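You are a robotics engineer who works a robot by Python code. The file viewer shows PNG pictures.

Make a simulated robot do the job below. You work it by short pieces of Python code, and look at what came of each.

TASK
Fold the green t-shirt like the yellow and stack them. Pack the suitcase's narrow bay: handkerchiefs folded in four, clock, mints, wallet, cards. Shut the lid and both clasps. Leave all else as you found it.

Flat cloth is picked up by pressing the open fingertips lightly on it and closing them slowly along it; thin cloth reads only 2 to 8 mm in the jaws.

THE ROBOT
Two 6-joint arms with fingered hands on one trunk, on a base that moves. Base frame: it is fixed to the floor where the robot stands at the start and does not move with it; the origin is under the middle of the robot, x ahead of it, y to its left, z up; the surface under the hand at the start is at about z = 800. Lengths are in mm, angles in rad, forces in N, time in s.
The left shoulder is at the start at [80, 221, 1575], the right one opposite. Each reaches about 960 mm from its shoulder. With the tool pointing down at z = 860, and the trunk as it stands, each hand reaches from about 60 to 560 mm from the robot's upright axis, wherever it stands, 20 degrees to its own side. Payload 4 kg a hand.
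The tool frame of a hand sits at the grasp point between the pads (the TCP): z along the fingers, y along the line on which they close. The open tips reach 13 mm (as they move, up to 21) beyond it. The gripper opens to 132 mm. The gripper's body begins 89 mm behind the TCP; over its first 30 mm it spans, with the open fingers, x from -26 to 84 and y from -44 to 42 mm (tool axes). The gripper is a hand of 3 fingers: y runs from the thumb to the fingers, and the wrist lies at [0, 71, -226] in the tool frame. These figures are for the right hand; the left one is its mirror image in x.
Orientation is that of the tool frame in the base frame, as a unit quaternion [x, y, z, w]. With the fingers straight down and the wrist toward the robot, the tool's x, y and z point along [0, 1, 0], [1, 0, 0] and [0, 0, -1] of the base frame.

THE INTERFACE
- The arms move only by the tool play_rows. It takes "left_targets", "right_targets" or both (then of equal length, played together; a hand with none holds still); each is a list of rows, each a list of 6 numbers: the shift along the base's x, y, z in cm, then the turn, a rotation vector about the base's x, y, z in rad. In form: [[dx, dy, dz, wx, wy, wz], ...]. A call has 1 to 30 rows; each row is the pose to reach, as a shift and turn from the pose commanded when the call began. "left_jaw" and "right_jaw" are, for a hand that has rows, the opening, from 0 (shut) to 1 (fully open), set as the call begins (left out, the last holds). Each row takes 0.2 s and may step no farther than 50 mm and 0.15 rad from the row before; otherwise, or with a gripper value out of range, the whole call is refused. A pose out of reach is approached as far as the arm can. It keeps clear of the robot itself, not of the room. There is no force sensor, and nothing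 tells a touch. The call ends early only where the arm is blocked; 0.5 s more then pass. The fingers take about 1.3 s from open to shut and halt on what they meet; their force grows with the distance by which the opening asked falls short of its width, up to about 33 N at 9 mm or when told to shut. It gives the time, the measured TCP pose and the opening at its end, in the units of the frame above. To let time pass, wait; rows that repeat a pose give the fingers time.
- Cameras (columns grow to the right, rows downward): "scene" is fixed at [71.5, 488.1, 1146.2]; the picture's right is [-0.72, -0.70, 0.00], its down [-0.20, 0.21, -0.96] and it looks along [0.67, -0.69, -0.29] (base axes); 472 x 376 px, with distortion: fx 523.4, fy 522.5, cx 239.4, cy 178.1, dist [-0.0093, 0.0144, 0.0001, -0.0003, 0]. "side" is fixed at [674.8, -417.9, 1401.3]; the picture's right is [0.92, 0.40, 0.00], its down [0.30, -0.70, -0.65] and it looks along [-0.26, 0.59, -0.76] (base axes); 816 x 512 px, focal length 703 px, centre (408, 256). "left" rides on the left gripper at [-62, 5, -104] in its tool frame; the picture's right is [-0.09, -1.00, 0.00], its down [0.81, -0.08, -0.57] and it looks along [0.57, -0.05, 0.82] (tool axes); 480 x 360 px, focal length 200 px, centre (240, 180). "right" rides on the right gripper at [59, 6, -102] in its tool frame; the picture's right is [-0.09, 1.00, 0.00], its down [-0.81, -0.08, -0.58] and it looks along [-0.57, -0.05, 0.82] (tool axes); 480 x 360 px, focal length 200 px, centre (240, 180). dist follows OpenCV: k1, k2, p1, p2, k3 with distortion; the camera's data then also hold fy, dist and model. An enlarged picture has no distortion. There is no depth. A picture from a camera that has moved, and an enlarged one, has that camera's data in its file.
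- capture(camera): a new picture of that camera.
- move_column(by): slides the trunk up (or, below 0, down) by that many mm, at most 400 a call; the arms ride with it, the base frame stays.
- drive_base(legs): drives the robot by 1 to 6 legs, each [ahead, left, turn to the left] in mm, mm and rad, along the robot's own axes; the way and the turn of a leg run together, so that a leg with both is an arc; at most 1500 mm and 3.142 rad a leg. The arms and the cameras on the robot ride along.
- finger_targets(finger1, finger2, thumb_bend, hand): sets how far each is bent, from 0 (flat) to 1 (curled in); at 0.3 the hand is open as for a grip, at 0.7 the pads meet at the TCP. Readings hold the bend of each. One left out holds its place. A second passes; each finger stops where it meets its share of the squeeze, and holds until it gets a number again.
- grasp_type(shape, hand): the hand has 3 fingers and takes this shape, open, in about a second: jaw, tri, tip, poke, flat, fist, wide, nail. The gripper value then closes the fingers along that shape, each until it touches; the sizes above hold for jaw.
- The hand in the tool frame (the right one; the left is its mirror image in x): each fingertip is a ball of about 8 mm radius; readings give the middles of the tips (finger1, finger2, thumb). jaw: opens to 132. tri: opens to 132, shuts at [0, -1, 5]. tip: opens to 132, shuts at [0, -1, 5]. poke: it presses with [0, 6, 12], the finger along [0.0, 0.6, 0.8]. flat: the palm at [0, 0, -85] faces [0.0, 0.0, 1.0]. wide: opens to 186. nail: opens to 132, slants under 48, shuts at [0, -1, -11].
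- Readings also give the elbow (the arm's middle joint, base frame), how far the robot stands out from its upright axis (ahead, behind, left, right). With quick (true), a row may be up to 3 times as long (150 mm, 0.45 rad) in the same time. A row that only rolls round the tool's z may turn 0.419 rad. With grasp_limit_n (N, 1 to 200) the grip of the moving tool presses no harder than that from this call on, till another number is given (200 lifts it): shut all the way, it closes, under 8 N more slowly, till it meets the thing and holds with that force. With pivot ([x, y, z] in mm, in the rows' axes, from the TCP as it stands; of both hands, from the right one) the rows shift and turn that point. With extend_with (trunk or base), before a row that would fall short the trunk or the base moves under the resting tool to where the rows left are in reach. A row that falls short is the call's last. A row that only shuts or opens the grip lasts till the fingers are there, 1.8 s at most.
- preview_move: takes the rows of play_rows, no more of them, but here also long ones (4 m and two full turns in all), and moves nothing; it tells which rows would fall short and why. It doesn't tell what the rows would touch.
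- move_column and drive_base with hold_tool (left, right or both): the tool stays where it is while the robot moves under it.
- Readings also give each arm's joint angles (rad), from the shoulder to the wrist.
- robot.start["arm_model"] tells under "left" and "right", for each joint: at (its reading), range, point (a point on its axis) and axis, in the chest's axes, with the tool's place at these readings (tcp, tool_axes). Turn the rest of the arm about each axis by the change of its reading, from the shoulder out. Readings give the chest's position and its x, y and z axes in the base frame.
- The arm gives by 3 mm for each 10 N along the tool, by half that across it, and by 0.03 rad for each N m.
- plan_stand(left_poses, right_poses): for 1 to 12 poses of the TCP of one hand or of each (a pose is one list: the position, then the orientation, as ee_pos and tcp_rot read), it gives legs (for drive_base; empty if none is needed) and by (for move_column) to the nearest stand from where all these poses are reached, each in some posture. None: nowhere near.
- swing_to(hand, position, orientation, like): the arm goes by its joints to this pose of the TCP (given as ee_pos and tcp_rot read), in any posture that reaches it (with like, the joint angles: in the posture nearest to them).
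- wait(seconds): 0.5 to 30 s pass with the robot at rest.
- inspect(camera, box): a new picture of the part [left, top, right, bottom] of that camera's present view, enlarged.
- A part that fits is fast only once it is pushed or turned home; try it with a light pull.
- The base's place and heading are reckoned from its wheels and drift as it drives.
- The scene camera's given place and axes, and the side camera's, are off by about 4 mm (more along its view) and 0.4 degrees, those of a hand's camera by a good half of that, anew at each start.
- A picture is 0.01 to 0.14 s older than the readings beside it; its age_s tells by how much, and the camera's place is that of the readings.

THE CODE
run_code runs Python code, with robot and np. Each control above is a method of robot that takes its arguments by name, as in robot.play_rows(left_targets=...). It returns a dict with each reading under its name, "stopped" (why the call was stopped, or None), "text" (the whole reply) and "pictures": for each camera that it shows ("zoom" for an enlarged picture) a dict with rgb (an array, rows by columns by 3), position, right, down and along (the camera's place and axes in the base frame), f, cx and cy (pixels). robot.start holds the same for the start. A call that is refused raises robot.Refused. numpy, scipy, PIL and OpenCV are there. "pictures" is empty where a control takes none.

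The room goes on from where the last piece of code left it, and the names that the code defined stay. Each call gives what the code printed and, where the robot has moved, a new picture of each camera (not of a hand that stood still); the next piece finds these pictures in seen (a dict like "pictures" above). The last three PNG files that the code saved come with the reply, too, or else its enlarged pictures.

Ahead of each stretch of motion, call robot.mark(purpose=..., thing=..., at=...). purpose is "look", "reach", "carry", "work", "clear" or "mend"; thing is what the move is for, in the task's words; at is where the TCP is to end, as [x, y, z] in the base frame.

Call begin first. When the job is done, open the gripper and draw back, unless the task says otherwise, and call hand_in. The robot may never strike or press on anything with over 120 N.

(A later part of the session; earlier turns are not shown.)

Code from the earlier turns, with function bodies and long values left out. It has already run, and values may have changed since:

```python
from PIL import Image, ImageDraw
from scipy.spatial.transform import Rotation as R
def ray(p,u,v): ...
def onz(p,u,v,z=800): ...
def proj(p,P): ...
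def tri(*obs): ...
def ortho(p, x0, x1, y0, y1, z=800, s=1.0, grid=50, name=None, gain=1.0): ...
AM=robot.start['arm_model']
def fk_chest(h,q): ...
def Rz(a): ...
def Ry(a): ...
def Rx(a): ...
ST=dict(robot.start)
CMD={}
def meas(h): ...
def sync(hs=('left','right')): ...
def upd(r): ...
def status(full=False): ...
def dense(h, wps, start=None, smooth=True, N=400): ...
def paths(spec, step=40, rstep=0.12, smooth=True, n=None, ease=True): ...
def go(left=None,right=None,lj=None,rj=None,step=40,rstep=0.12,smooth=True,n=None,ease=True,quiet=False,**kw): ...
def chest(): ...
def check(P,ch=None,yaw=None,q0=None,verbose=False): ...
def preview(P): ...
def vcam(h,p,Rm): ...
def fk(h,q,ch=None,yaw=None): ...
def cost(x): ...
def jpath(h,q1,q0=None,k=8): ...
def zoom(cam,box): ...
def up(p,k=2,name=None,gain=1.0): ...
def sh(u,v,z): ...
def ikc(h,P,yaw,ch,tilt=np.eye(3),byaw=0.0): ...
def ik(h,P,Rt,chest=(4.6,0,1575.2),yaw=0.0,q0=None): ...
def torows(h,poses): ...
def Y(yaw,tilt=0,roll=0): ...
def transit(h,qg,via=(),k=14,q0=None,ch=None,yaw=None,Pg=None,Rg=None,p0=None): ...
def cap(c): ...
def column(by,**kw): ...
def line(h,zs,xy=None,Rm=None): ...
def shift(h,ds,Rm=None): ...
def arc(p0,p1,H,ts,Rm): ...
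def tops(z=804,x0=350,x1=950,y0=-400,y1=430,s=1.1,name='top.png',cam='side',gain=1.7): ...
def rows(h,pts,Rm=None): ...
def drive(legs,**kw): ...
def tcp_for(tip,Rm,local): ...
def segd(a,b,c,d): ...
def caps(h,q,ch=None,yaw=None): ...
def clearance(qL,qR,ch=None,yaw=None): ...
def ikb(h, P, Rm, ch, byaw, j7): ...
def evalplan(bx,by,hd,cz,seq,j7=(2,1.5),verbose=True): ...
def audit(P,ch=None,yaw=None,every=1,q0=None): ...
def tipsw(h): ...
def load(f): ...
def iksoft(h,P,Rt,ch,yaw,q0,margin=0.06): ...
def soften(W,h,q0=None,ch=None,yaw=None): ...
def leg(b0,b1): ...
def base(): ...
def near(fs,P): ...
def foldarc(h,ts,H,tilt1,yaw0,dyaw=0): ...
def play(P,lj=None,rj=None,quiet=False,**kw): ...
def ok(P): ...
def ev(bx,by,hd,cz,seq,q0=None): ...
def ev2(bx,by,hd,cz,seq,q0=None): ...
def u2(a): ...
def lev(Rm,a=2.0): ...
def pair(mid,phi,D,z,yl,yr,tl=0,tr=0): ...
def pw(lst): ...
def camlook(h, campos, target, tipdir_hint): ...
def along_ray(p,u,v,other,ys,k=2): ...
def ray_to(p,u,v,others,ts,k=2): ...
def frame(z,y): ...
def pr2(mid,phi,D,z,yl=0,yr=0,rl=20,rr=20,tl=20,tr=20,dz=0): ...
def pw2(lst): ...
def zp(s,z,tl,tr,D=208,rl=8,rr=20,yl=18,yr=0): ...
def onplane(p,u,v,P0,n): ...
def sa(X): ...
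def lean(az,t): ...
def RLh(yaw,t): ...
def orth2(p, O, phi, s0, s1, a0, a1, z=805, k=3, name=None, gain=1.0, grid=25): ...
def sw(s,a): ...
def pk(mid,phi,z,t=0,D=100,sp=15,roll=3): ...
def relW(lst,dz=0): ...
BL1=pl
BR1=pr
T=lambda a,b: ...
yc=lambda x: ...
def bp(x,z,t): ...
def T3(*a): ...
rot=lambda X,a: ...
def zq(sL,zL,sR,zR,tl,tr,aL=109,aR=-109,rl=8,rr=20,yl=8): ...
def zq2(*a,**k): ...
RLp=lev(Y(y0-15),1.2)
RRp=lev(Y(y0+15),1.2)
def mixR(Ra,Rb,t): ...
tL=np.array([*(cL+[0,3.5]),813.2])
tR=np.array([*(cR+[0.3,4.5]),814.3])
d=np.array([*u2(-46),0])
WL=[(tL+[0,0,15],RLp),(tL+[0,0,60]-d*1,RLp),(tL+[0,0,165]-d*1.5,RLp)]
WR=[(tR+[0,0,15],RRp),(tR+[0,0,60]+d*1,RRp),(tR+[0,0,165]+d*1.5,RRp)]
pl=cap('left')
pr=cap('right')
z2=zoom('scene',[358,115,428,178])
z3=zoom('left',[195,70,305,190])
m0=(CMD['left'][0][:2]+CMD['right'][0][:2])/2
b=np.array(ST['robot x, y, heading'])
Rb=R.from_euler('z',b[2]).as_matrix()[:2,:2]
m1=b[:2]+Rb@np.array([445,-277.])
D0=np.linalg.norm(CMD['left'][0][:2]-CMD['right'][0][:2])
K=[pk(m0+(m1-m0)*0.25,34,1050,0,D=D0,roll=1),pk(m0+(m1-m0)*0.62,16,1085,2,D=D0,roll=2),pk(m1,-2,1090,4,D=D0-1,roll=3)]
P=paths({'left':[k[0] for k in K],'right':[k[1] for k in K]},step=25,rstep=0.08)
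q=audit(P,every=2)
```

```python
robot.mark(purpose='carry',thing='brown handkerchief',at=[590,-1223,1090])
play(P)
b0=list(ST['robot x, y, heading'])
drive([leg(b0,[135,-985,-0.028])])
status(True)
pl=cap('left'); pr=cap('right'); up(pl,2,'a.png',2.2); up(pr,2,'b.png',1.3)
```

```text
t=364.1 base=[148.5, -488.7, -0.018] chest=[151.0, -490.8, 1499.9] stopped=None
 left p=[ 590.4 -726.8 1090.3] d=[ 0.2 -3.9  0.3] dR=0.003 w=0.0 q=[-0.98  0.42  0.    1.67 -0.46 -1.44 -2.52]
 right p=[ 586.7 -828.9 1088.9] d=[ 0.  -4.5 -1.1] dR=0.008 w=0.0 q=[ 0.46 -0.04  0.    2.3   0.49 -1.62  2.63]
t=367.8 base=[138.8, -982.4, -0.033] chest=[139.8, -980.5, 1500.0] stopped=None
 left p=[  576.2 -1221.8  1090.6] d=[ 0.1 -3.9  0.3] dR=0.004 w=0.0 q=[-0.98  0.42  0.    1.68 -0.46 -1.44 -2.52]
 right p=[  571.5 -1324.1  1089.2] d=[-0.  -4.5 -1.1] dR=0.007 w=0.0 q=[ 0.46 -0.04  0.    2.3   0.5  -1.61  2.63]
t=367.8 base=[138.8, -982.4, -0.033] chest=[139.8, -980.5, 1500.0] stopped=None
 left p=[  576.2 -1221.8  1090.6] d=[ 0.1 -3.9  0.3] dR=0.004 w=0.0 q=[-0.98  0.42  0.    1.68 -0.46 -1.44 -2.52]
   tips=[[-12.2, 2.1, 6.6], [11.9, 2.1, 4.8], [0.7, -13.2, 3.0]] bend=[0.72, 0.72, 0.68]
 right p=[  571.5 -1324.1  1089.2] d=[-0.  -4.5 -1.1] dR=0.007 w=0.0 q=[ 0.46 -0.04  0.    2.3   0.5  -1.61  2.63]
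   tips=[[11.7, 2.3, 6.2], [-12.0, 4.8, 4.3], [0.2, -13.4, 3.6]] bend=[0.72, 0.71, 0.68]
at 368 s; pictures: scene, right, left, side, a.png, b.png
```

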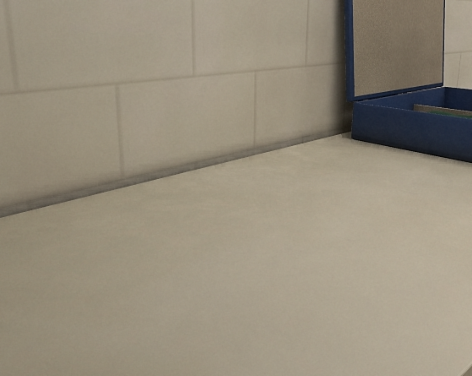

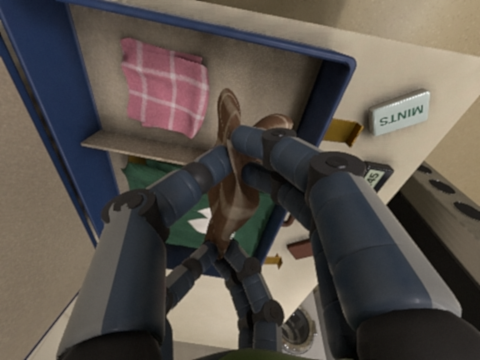

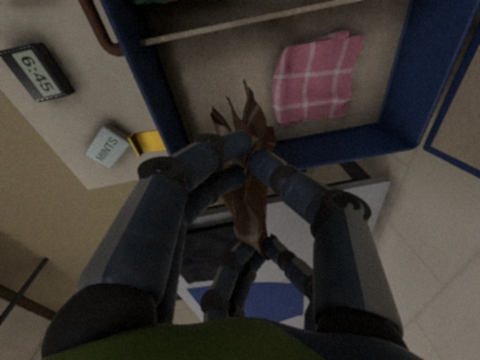

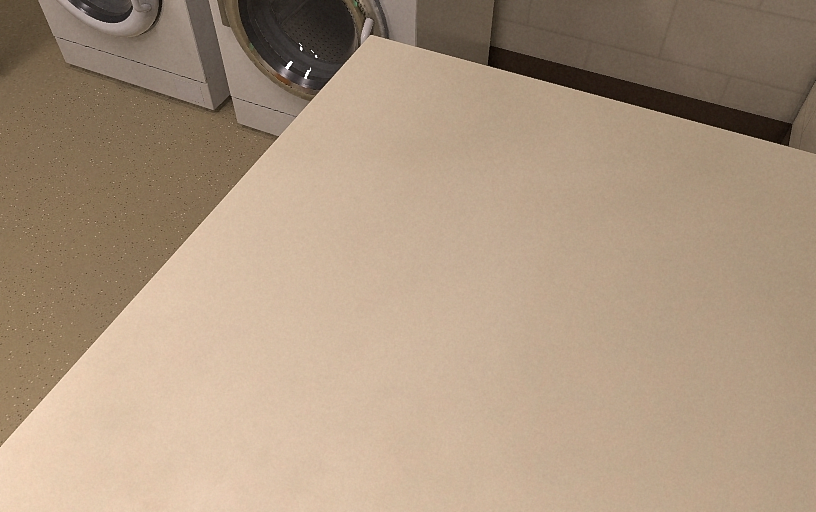

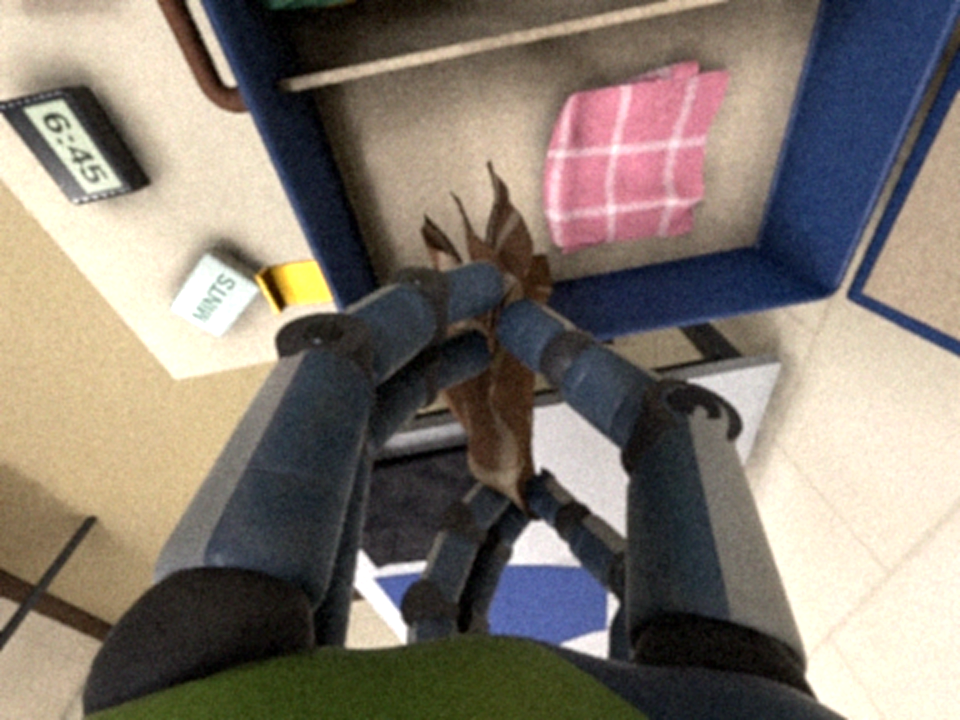

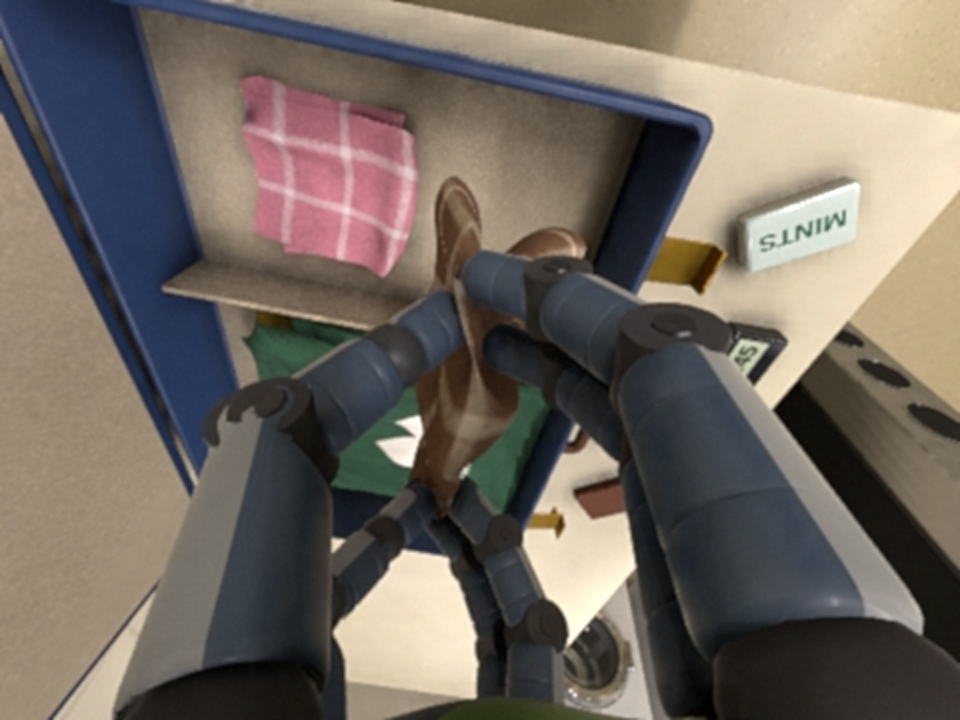

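```python
BL2,BR2=pl,pr
print('divider far top',T3((pl,727,1),(pr,165,289)))
print('pink near-right',T3((pl,560,251),(pr,404,115)))
print('pink near-left',T3((pl,570,96),(pr,385,276)))
print('pink far-right',T3((pl,690,232),(pr,246,76)))
print('pink far-left',T3((pl,727,72),(pr,257,232)))
print('floor far-right',T3((pl,757,246),(pr,137,12)))
print('mints c',T3((pl,216,335),(pr,858,182)))
for nm,p,u,v,z in [('div near top',pl,282,85,867),('rim nr',pr,708,122,910),('rim fr',pl,838,290,910),('floor nr',pr,645,120,807),('floor fl',pr,203,260,807),('floor nl',pl,313,92,807)]:
    print(nm,np.round(onz(p,u/2,v/2,z)))
i1=ortho(pl,400,920,-1420,-1100,z=810,s=1.6,grid=50,gain=2.0); i2=ortho(pr,400,920,-1420,-1100,z=810,s=1.6,grid=50,gain=1.3)
Image.fromarray(np.hstack([i1,i2])).save('a.png')
```

```text
divider far top (array([  794. , -1185.7,   894.8]), [42.0, 42.0])
pink near-right (array([  657.9, -1335.2,   810.2]), [0.2, 0.2])
pink near-left (array([  670.7, -1201.6,   835.3]), [0.6, 0.6])
pink far-right (array([  785.7, -1345.5,   812.6]), [2.4, 2.4])
pink far-left (array([  804.1, -1216. ,   811.1]), [0.5, 0.5])
floor far-right (array([  855.1, -1375.3,   817.9]), [1.8, 1.8])
mints c (array([  283.2, -1337.5,   813. ]), [0.5, 0.5])
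div near top [  477. -1150.   867.]
rim nr [  460. -1369.   910.]
rim fr [  870. -1382.   910.]
floor nr [  466. -1357.   807.]
floor fl [  872. -1174.   807.]
floor nl [  479. -1158.   807.]
at 368 s; pictures: a.png
```

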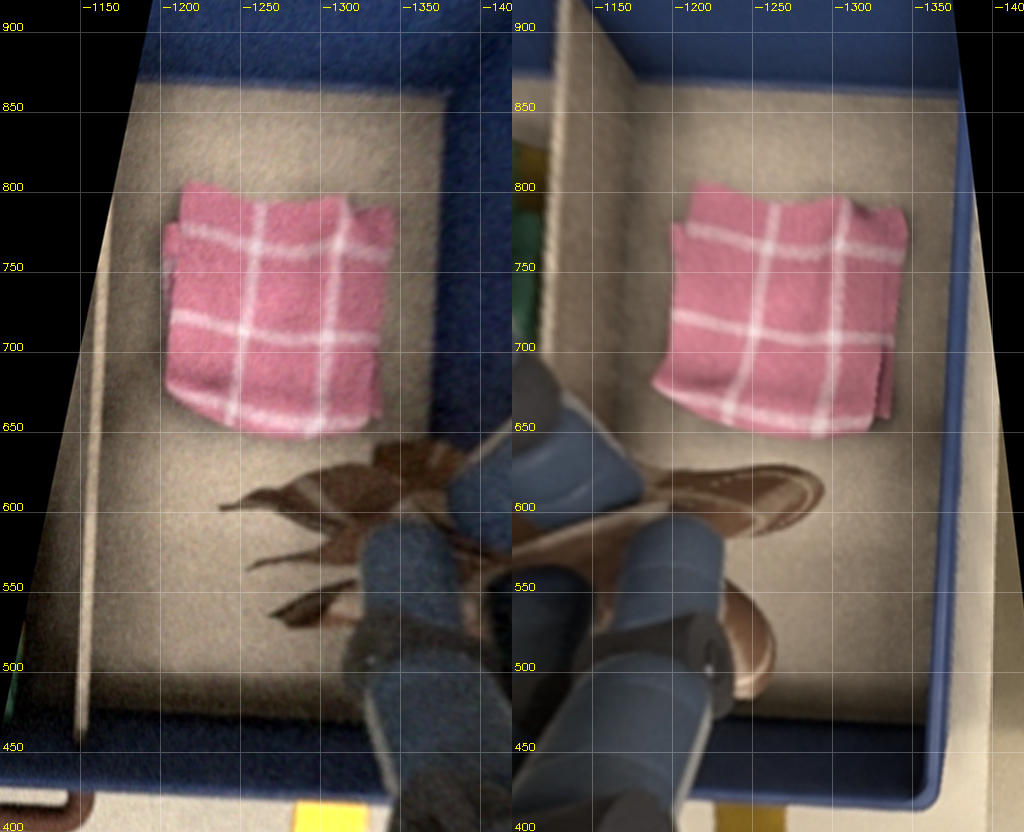

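```python
def bp2(x,z,t,D=101): return pk((x,yc(x)+5.5),-2.6,z,t,D=D)
K=[bp2(700,1080,12),bp2(822,1060,24)]
P=paths({'left':[k[0] for k in K],'right':[k[1] for k in K]},step=28,rstep=0.08)
print(len(P['left'])); assert ok(P); q=audit(P,every=3)
robot.mark(purpose='carry',thing='brown handkerchief',at=[822,float(yc(822)+55),965])
play(P)
column(-75)
K=[bp2(822,965,24)]
P=paths({'left':[k[0] for k in K],'right':[k[1] for k in K]},step=15,rstep=0.08)
assert ok(P); play(P)
pl=cap('left'); pr=cap('right'); up(pl,2,'a.png',2.2); up(pr,2,'b.png',1.3)
```

```text
10
0  l [  593. -1217.  1090.] z[ 0.1 -0.1 -1. ] e0 dq0.04 low1113 | r [  588. -1318.  1090.] z[ 0.1  0.  -1. ] e0 dq0.04 low1063 | (14, 'wrist-wrist')
3  l [  675. -1213.  1083.] z[ 0.2 -0.1 -1. ] e0 dq0.07 low1106 | r [  670. -1314.  1083.] z[ 0.2  0.  -1. ] e0 dq0.07 low1069 | (12, 'wrist-wrist')
6  l [  757. -1214.  1073.] z[ 0.3 -0.1 -1. ] e0 dq0.09 low1091 | r [  752. -1315.  1073.] z[ 0.3  0.  -1. ] e0 dq0.09 low1078 | (12, 'wrist-wrist')
9  l [  824. -1218.  1060.] z[ 0.4 -0.1 -0.9] e0 dq0.07 low1073 | r [  820. -1319.  1060.] z[ 0.4  0.  -0.9] e0 dq0.05 low1073 | (13, 'neck-neck')
t=371.5 base=[138.8, -982.5, -0.033] chest=[141.4, -983.0, 1499.9] stopped=None
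 left p=[  824.8 -1223.8  1060.4] d=[ 0.5 -5.7  0.4] dR=0.006 w=0.0 q=[-0.73  0.7   0.    0.99 -0.7  -0.74 -2.42]
 right p=[  819.3 -1325.2  1058.4] d=[-0.4 -6.2 -1.6] dR=0.008 w=0.0 q=[ 0.27  0.28  0.    1.66  0.54 -0.94  2.52]
t=373.2 base=[138.8, -982.5, -0.033] chest=[141.4, -982.9, 1425.3] stopped=None
 left p=[  824.7 -1223.2   985.9] d=[ 0.4 -5.1  0.5] dR=0.006 w=0.0 q=[-0.73  0.7   0.    0.99 -0.7  -0.74 -2.42]
 right p=[  819.9 -1325.    983.6] d=[ 0.2 -6.  -1.8] dR=0.008 w=0.0 q=[ 0.27  0.28  0.    1.66  0.53 -0.94  2.52]
t=374.6 base=[138.8, -982.5, -0.033] chest=[141.2, -982.9, 1425.2] stopped=None
 left p=[  824.4 -1222.8   964.5] d=[ 0.1 -4.7 -0.5] dR=0.006 w=0.0 q=[-0.73  0.7   0.    0.93 -0.74 -0.7  -2.35]
 right p=[  819.2 -1325.    962.8] d=[-0.5 -6.  -2.2] dR=0.008 w=0.0 q=[ 0.27  0.26  0.    1.62  0.56 -0.89  2.48]
at 375 s; pictures: scene, right, left, side, a.png, b.png
```

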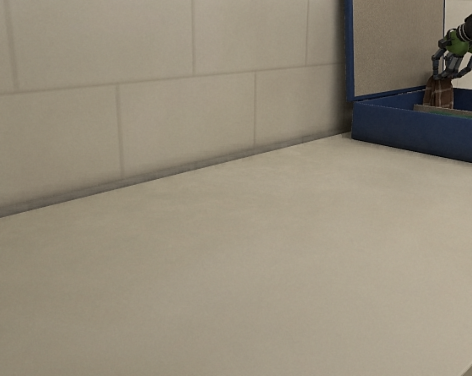

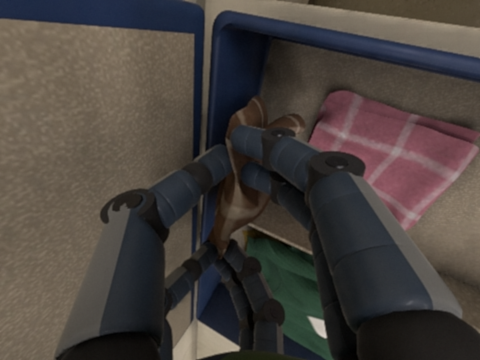

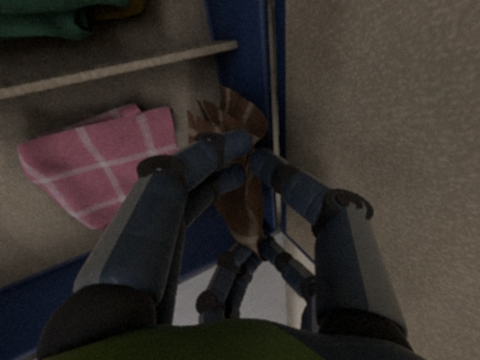

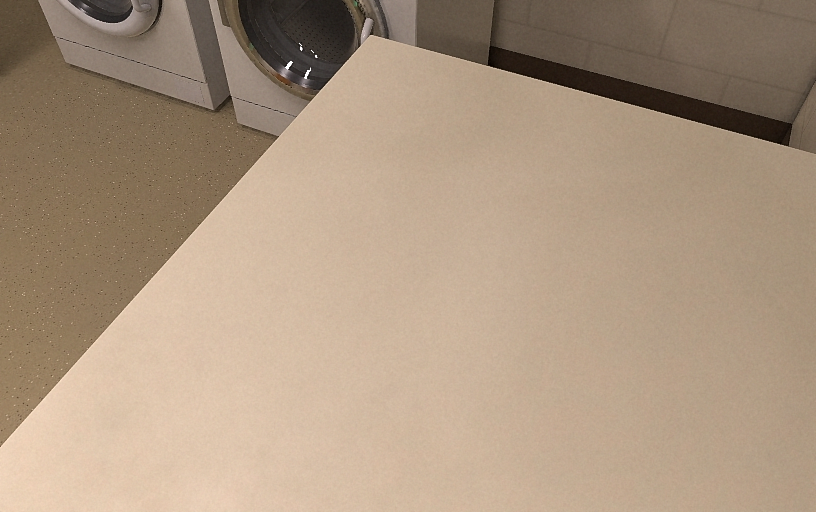

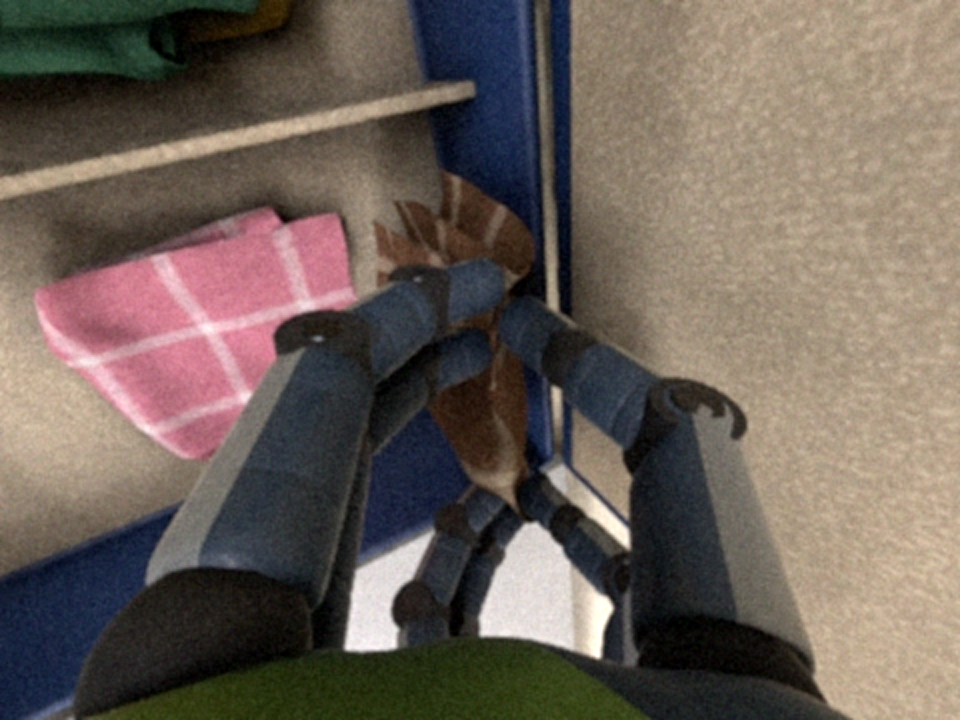

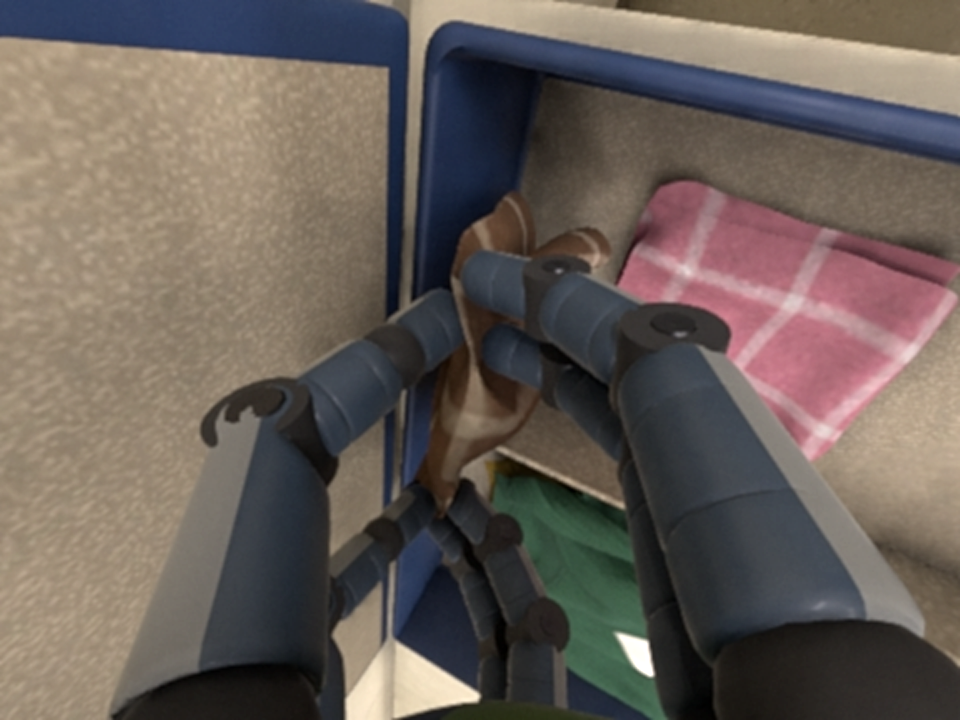

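```python
K=[bp2(820,954,24),bp2(806,940,23),bp2(775,923,22),bp2(737,895,20),bp2(704,868,17),bp2(682,853,14)]
P=paths({'left':[k[0] for k in K],'right':[k[1] for k in K]},step=14,rstep=0.08)
print(len(P['left'])); assert ok(P)
robot.mark(purpose='carry',thing='brown handkerchief',at=[float(v) for v in K[-1][0][0]])
play(P)
pl=cap('left'); pr=cap('right'); up(pl,2,'a.png',2.4); up(pr,2,'b.png',1.5)
```

```text
15
t=378.0 base=[138.8, -982.5, -0.033] chest=[139.9, -982.6, 1425.3] stopped=None
 left p=[  684.8 -1216.5   853.4] d=[ 0.5 -4.8  0.4] dR=0.004 w=0.0 q=[-0.86  0.45  0.    1.09 -0.69 -0.81 -2.26]
 right p=[  679.8 -1319.1   851.1] d=[ 0.1 -6.5 -1.9] dR=0.006 w=0.0 q=[ 0.35 -0.03  0.    1.72  0.6  -0.92  2.37]
at 378 s; pictures: scene, right, left, side, a.png, b.png
```

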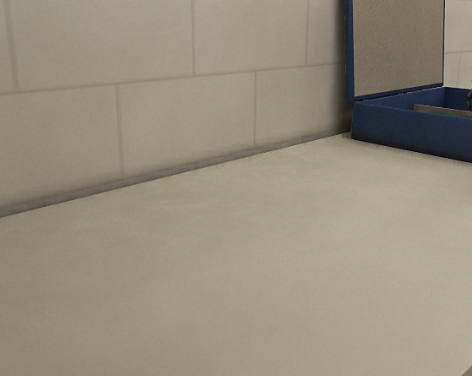

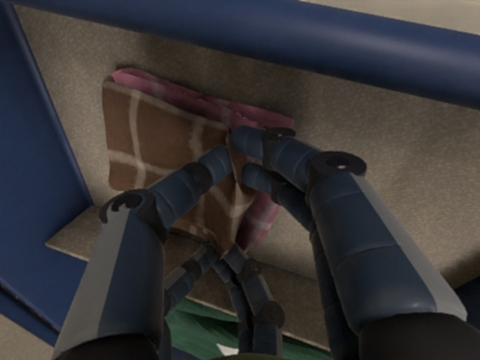

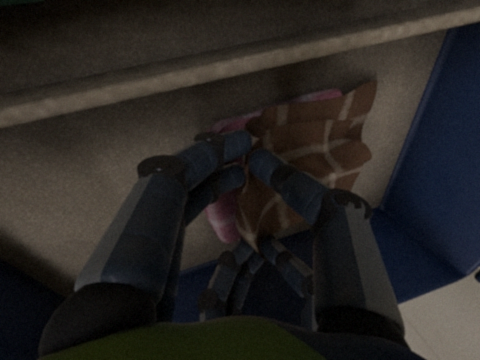

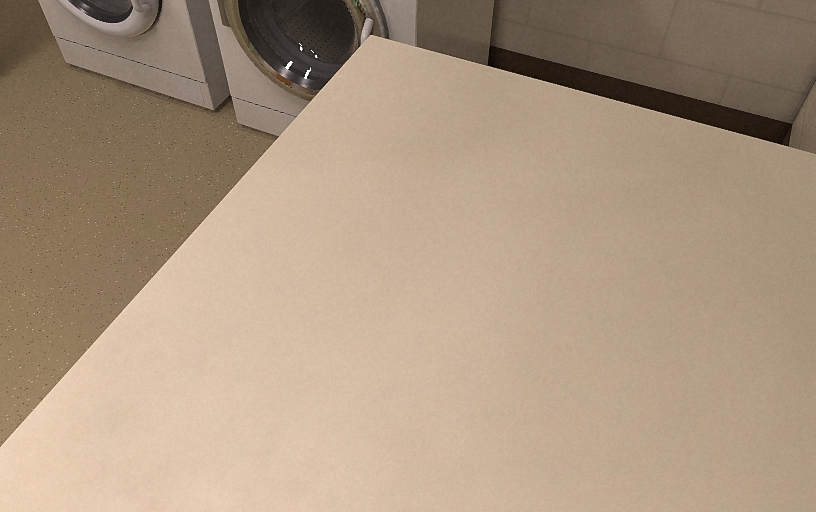

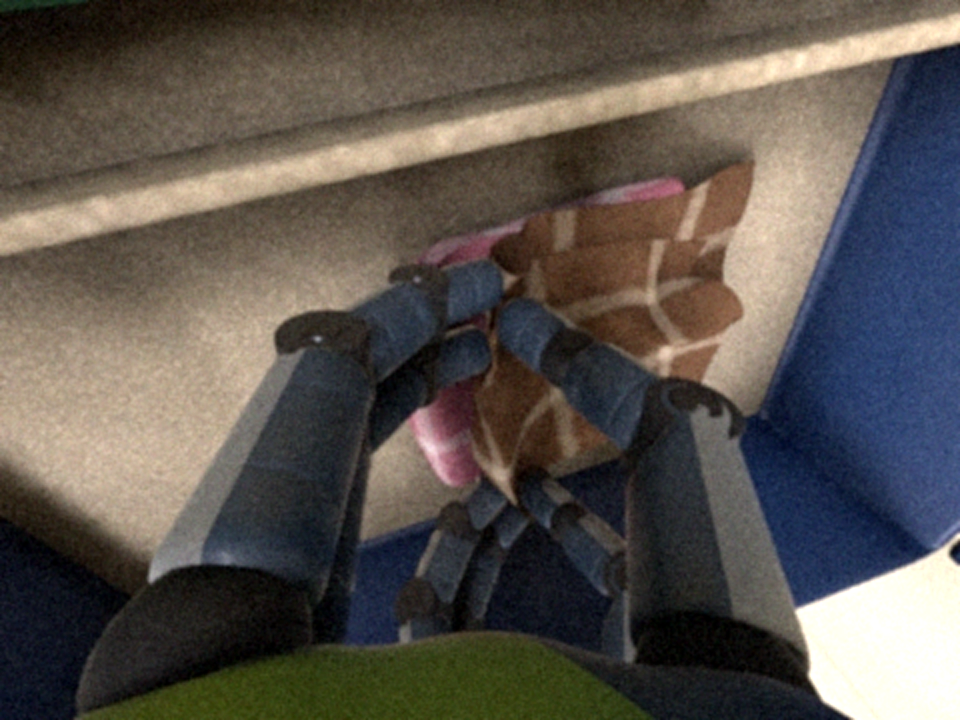

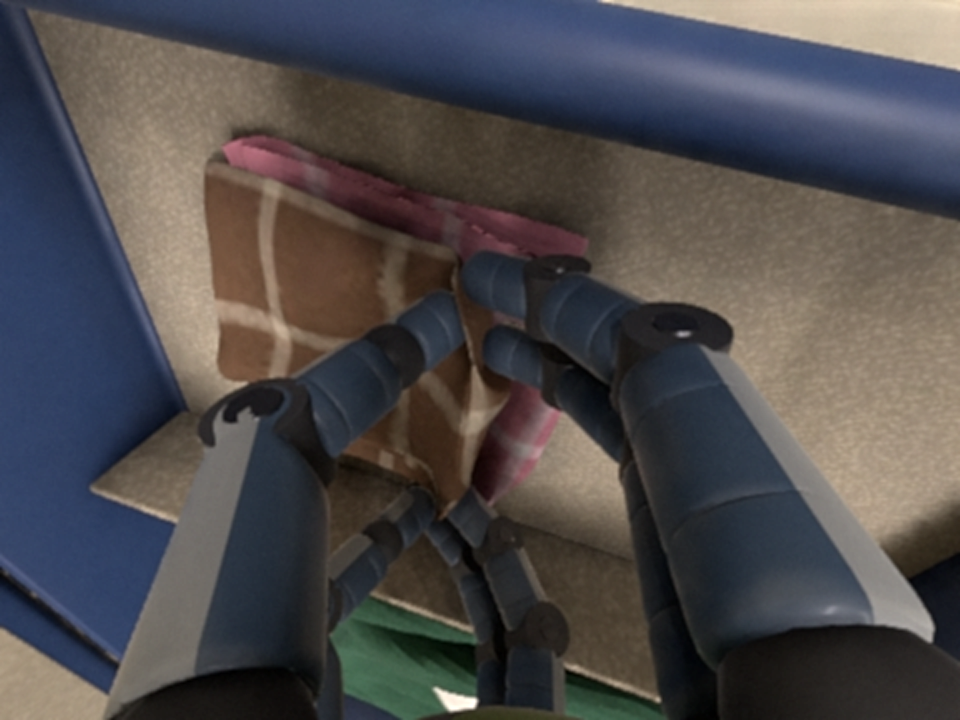

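```python
K=[bp2(676,853,14),bp2(664,856,14),bp2(655,866,13),bp2(650,882,12)]
P=paths({'left':[k[0] for k in K],'right':[k[1] for k in K]},step=8,rstep=0.08)
print(len(P['left'])); assert ok(P)
robot.mark(purpose='clear',thing='brown handkerchief',at=[float(v) for v in K[-1][0][0]])
play(P,lj=0.24,rj=0.24)
pl=cap('left'); pr=cap('right'); up(pl,2,'a.png',2.4); up(pr,2,'b.png',1.5)
```

```text
8
t=380.1 base=[138.8, -982.5, -0.033] chest=[139.7, -982.5, 1425.2] stopped=None
 left p=[  652.2 -1215.1   881.8] d=[-0.1 -4.8 -0.2] dR=0.006 w=31.8 q=[-0.9   0.39  0.    1.28 -0.62 -0.95 -2.34]
 right p=[  647.4 -1317.7   879.6] d=[-0.3 -6.5 -2.4] dR=0.004 w=31.5 q=[ 0.37 -0.09  0.    1.88  0.56 -1.04  2.43]
at 380 s; pictures: scene, right, left, side, a.png, b.png
```

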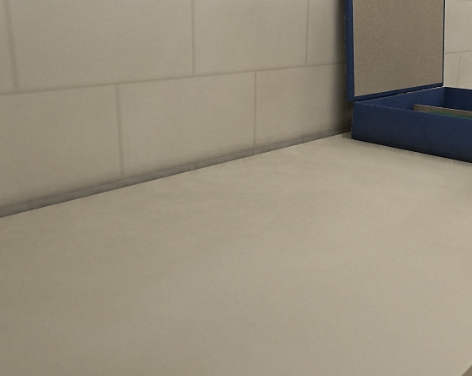

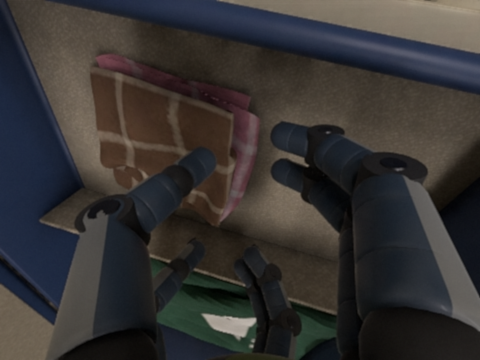

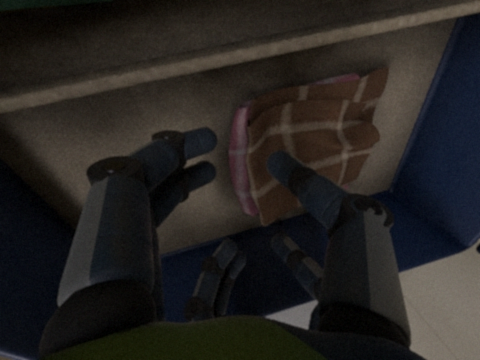

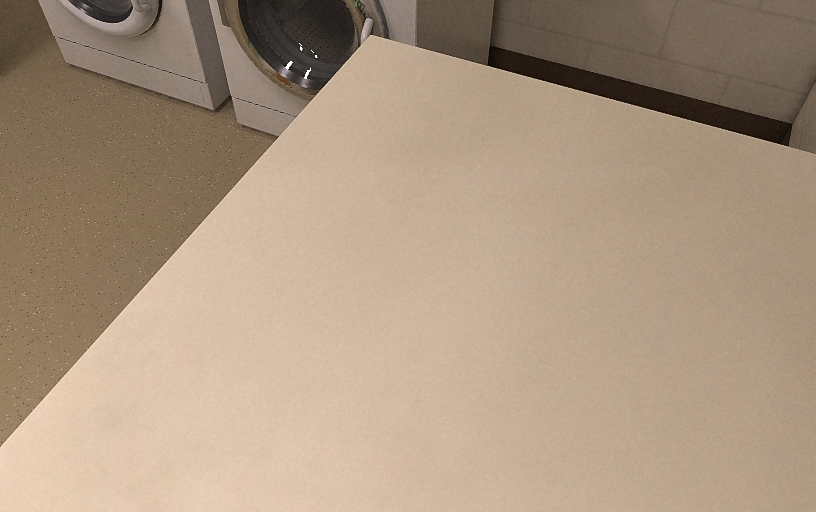

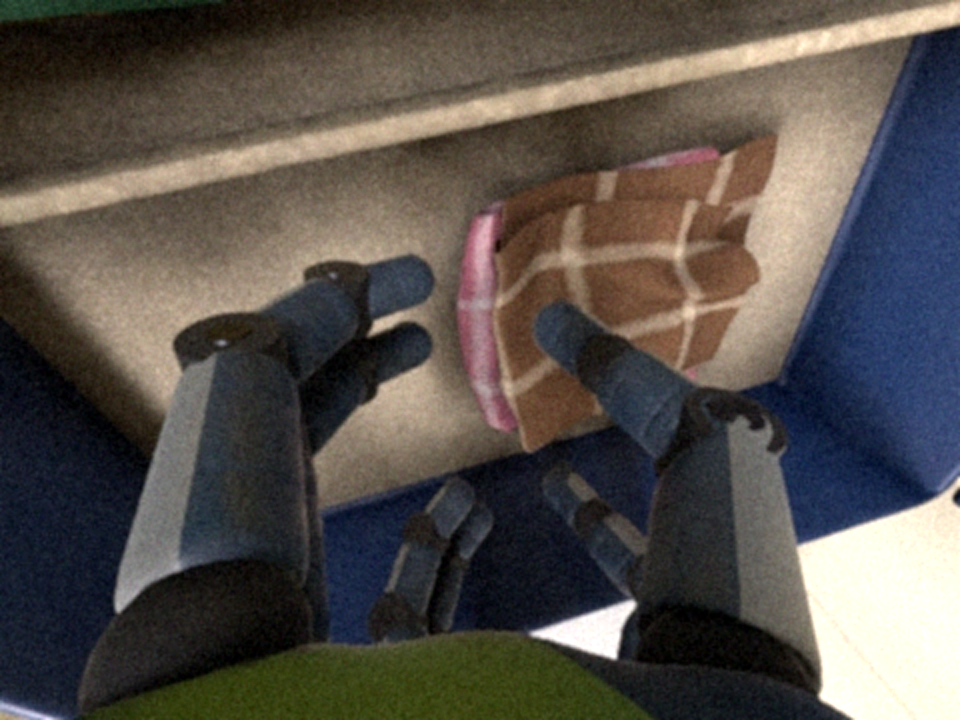

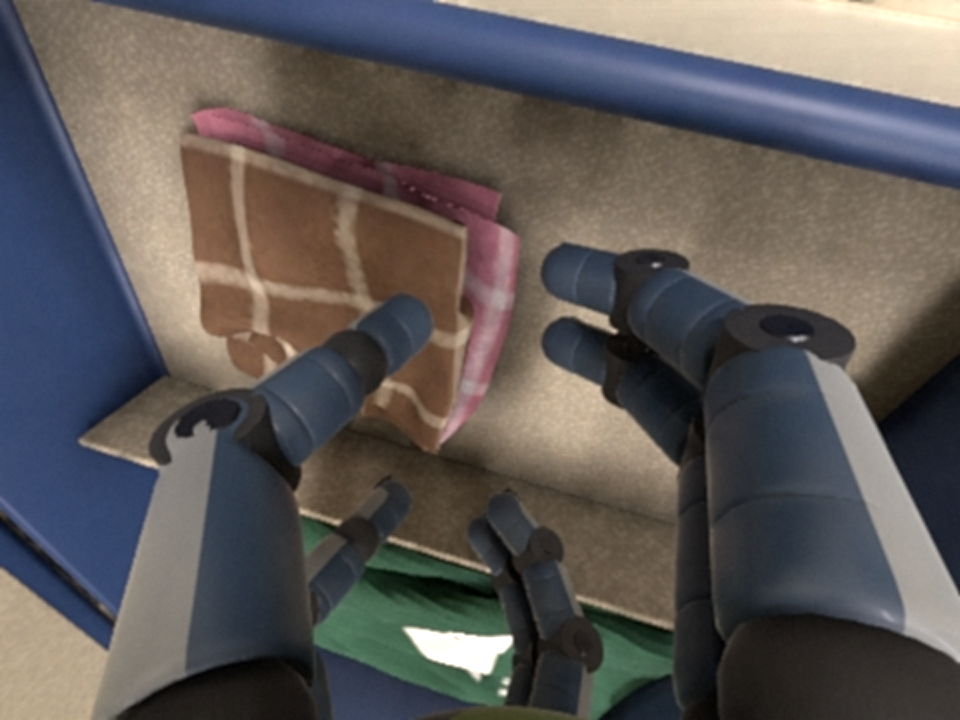

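```python
HL,HR=pl,pr
print('near-right',T3((pl,525,452),(pr,467,226)))
print('near-left',T3((pl,503,205),(pr,437,454)))
print('cross1',T3((pl,690,305),(pr,255,287)))
print('cross far right',T3((pl,680,372),(pr,238,148)))
zl=zoom('left',[220,50,410,240]); zr=zoom('right',[70,40,280,240])
up(zl,2,'a.png',2.6); up(zr,2,'b.png',1.6)
i1=ortho(pl,620,880,-1380,-1160,z=828,s=2.4,grid=25,gain=2.4); i2=ortho(pr,620,880,-1380,-1160,z=828,s=2.4,grid=25,gain=1.5)
Image.fromarray(np.hstack([i1,i2])).save('c.png')
```

```text
near-right (array([  663.7, -1329.4,   840.7]), [0.4, 0.4])
near-left (array([  673.1, -1195.8,   832.6]), [3.1, 3.1])
cross1 (array([  767.7, -1275.2,   825. ]), [0.2, 0.2])
cross far right (array([  773.1, -1333.2,   813.3]), [3.0, 3.0])
at 380 s; pictures: a.png, b.png, c.png
```

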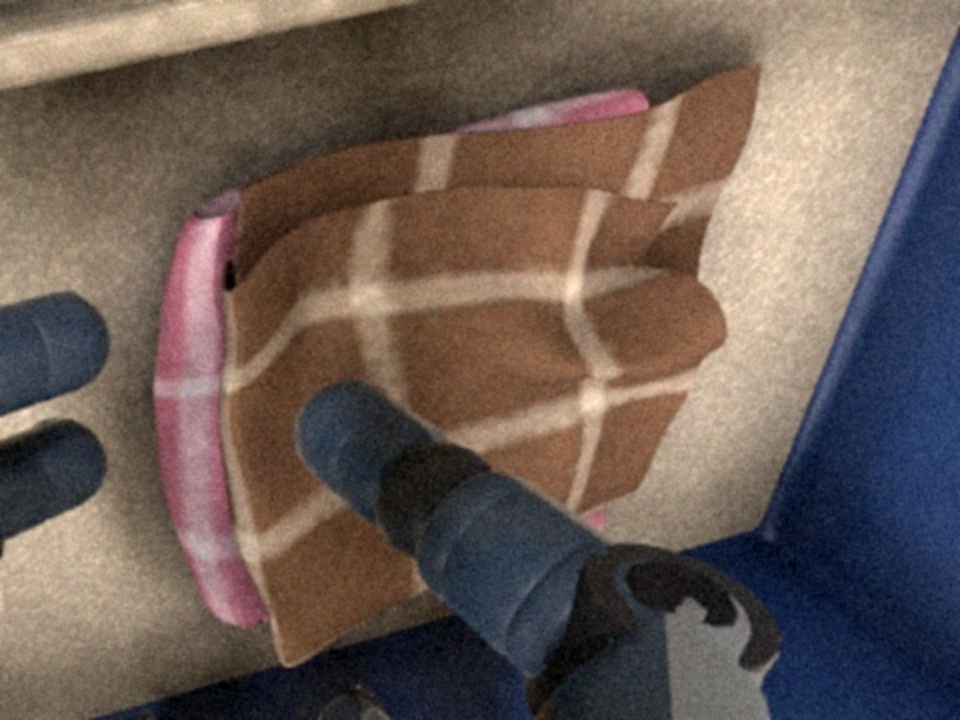

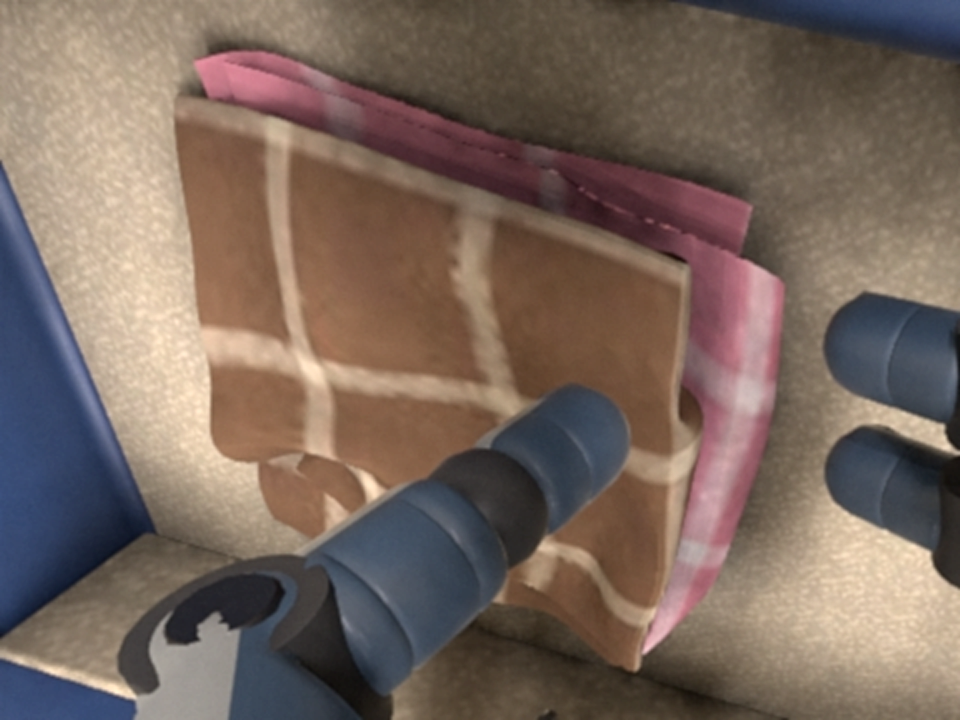

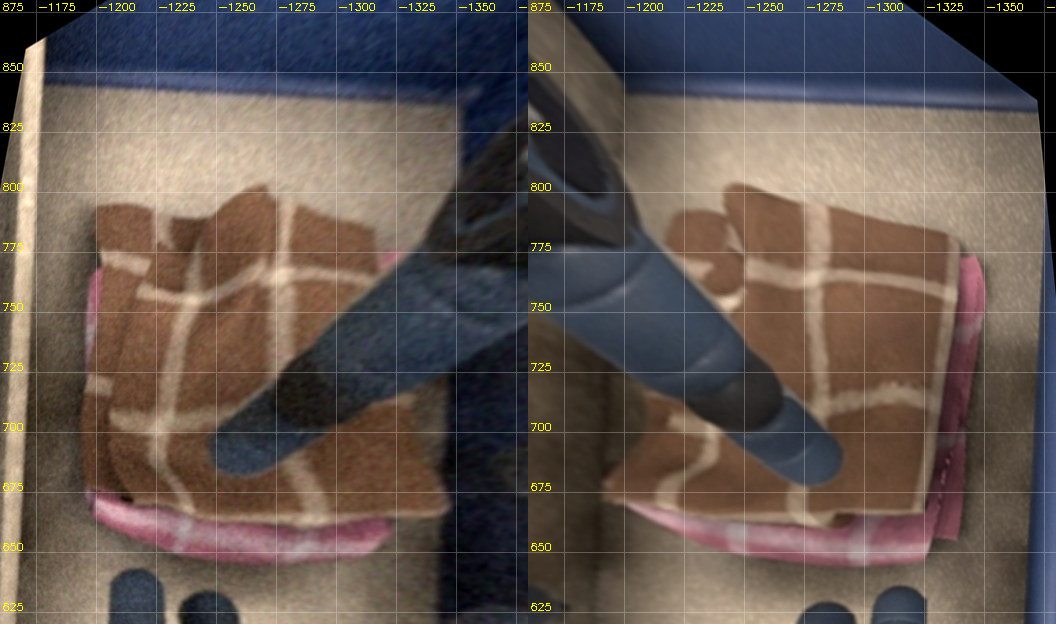

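```python
import glob,os
fs=sorted(glob.glob('pics/*'))[-30:]; print(fs)
i1=ortho(BL2,190,480,-1420,-760,z=820,s=1.5,grid=50,gain=2.0); i2=ortho(BR2,190,480,-1420,-760,z=820,s=1.5,grid=50,gain=1.3)
Image.fromarray(np.vstack([i1,i2])).save('a.png')
i1=ortho(BL1,190,480,-1420,-760,z=820,s=1.5,grid=50,gain=2.0); i2=ortho(BR1,190,480,-1420,-760,z=820,s=1.5,grid=50,gain=1.3)
Image.fromarray(np.vstack([i1,i2])).save('b.png')
for h in ('left','right'): print(h,np.round(AM[h]['range'],2).tolist())
```

```text
['pics/608_side.json', 'pics/608_side.png', 'pics/611_left.json', 'pics/611_left.png', 'pics/612_right.json', 'pics/612_right.png', 'pics/613_left.json', 'pics/613_left.png', 'pics/613_right.json', 'pics/613_right.png', 'pics/613_scene.json', 'pics/613_scene.png', 'pics/613_side.json', 'pics/613_side.png', 'pics/616_left.json', 'pics/616_left.png', 'pics/617_right.json', 'pics/617_right.png', 'pics/618_left.json', 'pics/618_left.png', 'pics/618_right.json', 'pics/618_right.png', 'pics/618_scene.json', 'pics/618_scene.png', 'pics/618_side.json', 'pics/618_side.png', 'pics/619_zoom.json', 'pics/619_zoom.png', 'pics/620_zoom.json', 'pics/620_zoom.png']
left [[-1.87, 1.87], [-1.15, 2.16], [0.0, 0.0], [0.03, 2.57], [-2.86, 2.86], [-2.01, 2.01], [-3.0, 3.0]]
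right [[-1.87, 1.87], [-1.15, 2.16], [0.0, 0.0], [0.03, 2.57], [-2.86, 2.86], [-2.01, 2.01], [-3.0, 3.0]]
at 380 s; pictures: a.png, b.png
```

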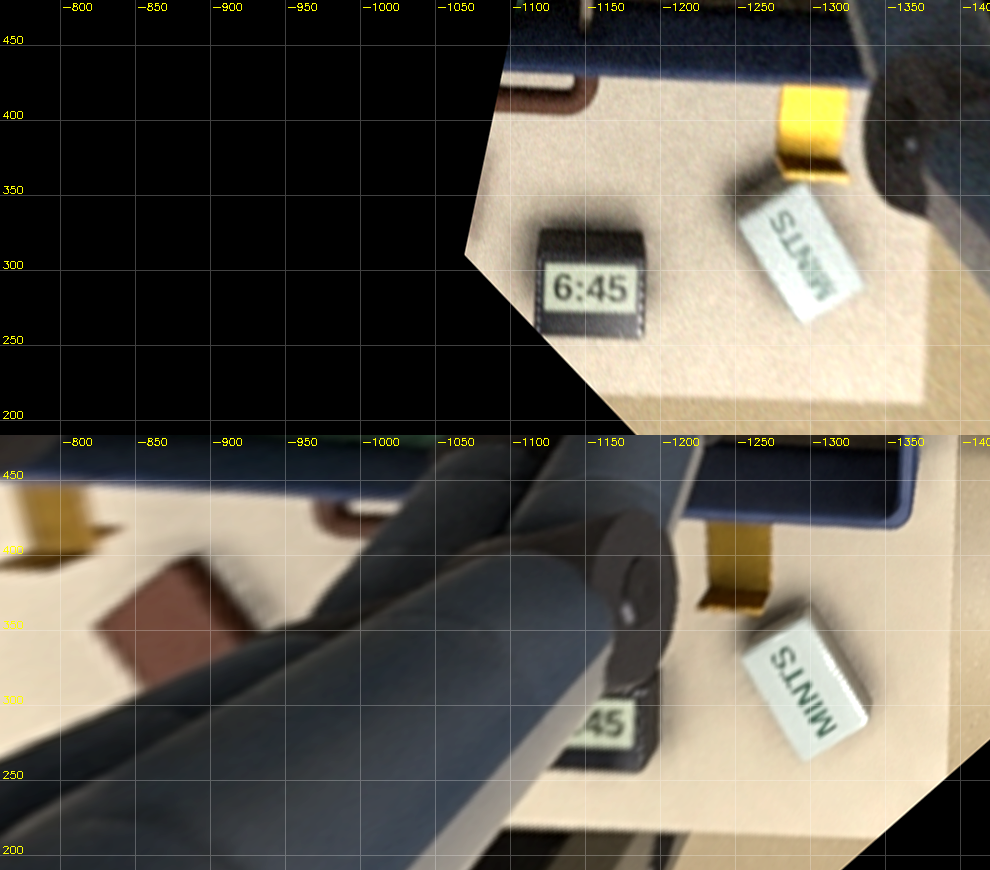

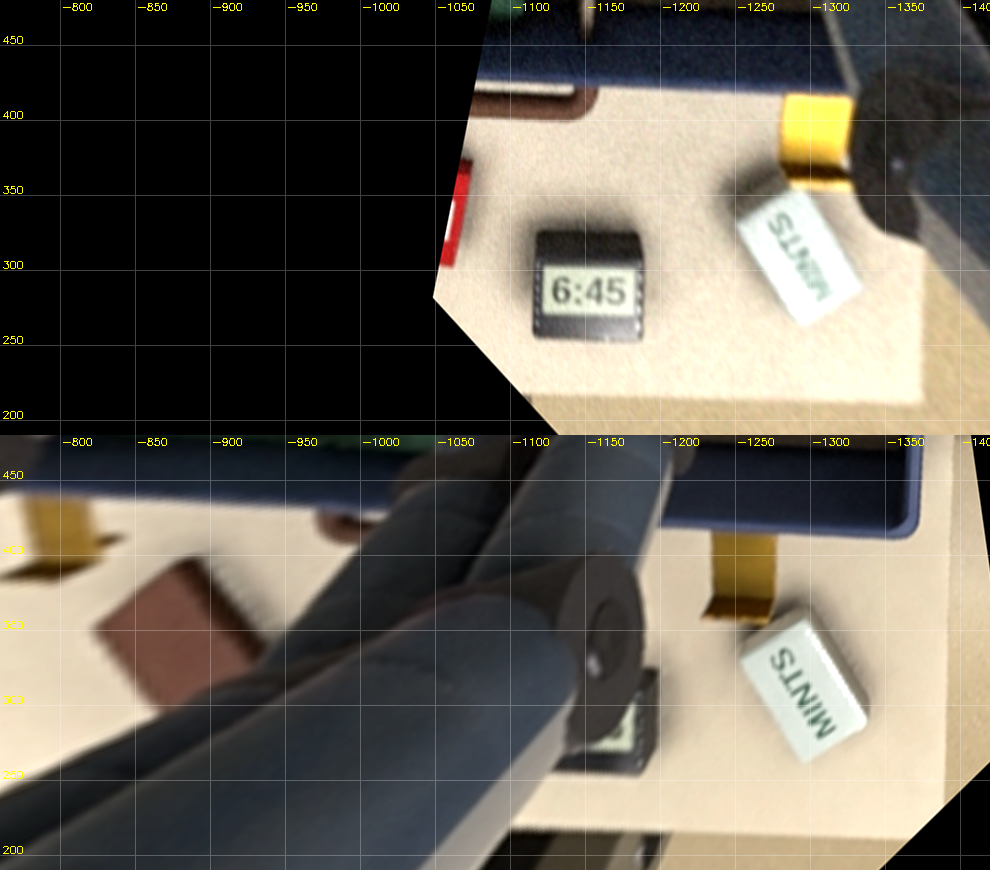

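```python
fl=[f for f in sorted(glob.glob('pics/*_left.png'))][-14:]
for f in fl:
    p=load(f); print(f,np.round(p['position']),np.round(p['along'],2))
```

```text
pics/580_left.png [ 541. -438.  920.] [ 0.3  -0.48 -0.82]
pics/582_left.png [ 542. -439.  921.] [ 0.31 -0.48 -0.82]
pics/585_left.png [ 542. -439.  921.] [ 0.31 -0.48 -0.82]
pics/588_left.png [ 541. -438. 1084.] [ 0.3  -0.48 -0.82]
pics/591_left.png [ 541. -438. 1084.] [ 0.3  -0.48 -0.82]
pics/595_left.png [ 541. -438. 1084.] [ 0.3  -0.48 -0.82]
pics/598_left.png [  582. -1156.  1192.] [-0.07 -0.61 -0.79]
pics/600_left.png [  582. -1156.  1192.] [-0.07 -0.61 -0.79]
pics/606_left.png [  794. -1154.  1061.] [ 0.22 -0.62 -0.75]
pics/608_left.png [  794. -1154.  1061.] [ 0.22 -0.62 -0.75]
pics/611_left.png [  672. -1148.   954.] [ 0.08 -0.61 -0.79]
pics/613_left.png [  672. -1148.   954.] [ 0.08 -0.61 -0.79]
pics/616_left.png [  643. -1147.   983.] [ 0.05 -0.61 -0.79]
pics/618_left.png [  643. -1147.   983.] [ 0.05 -0.61 -0.79]
at 380 s; pictures: none, as the robot has not moved
```

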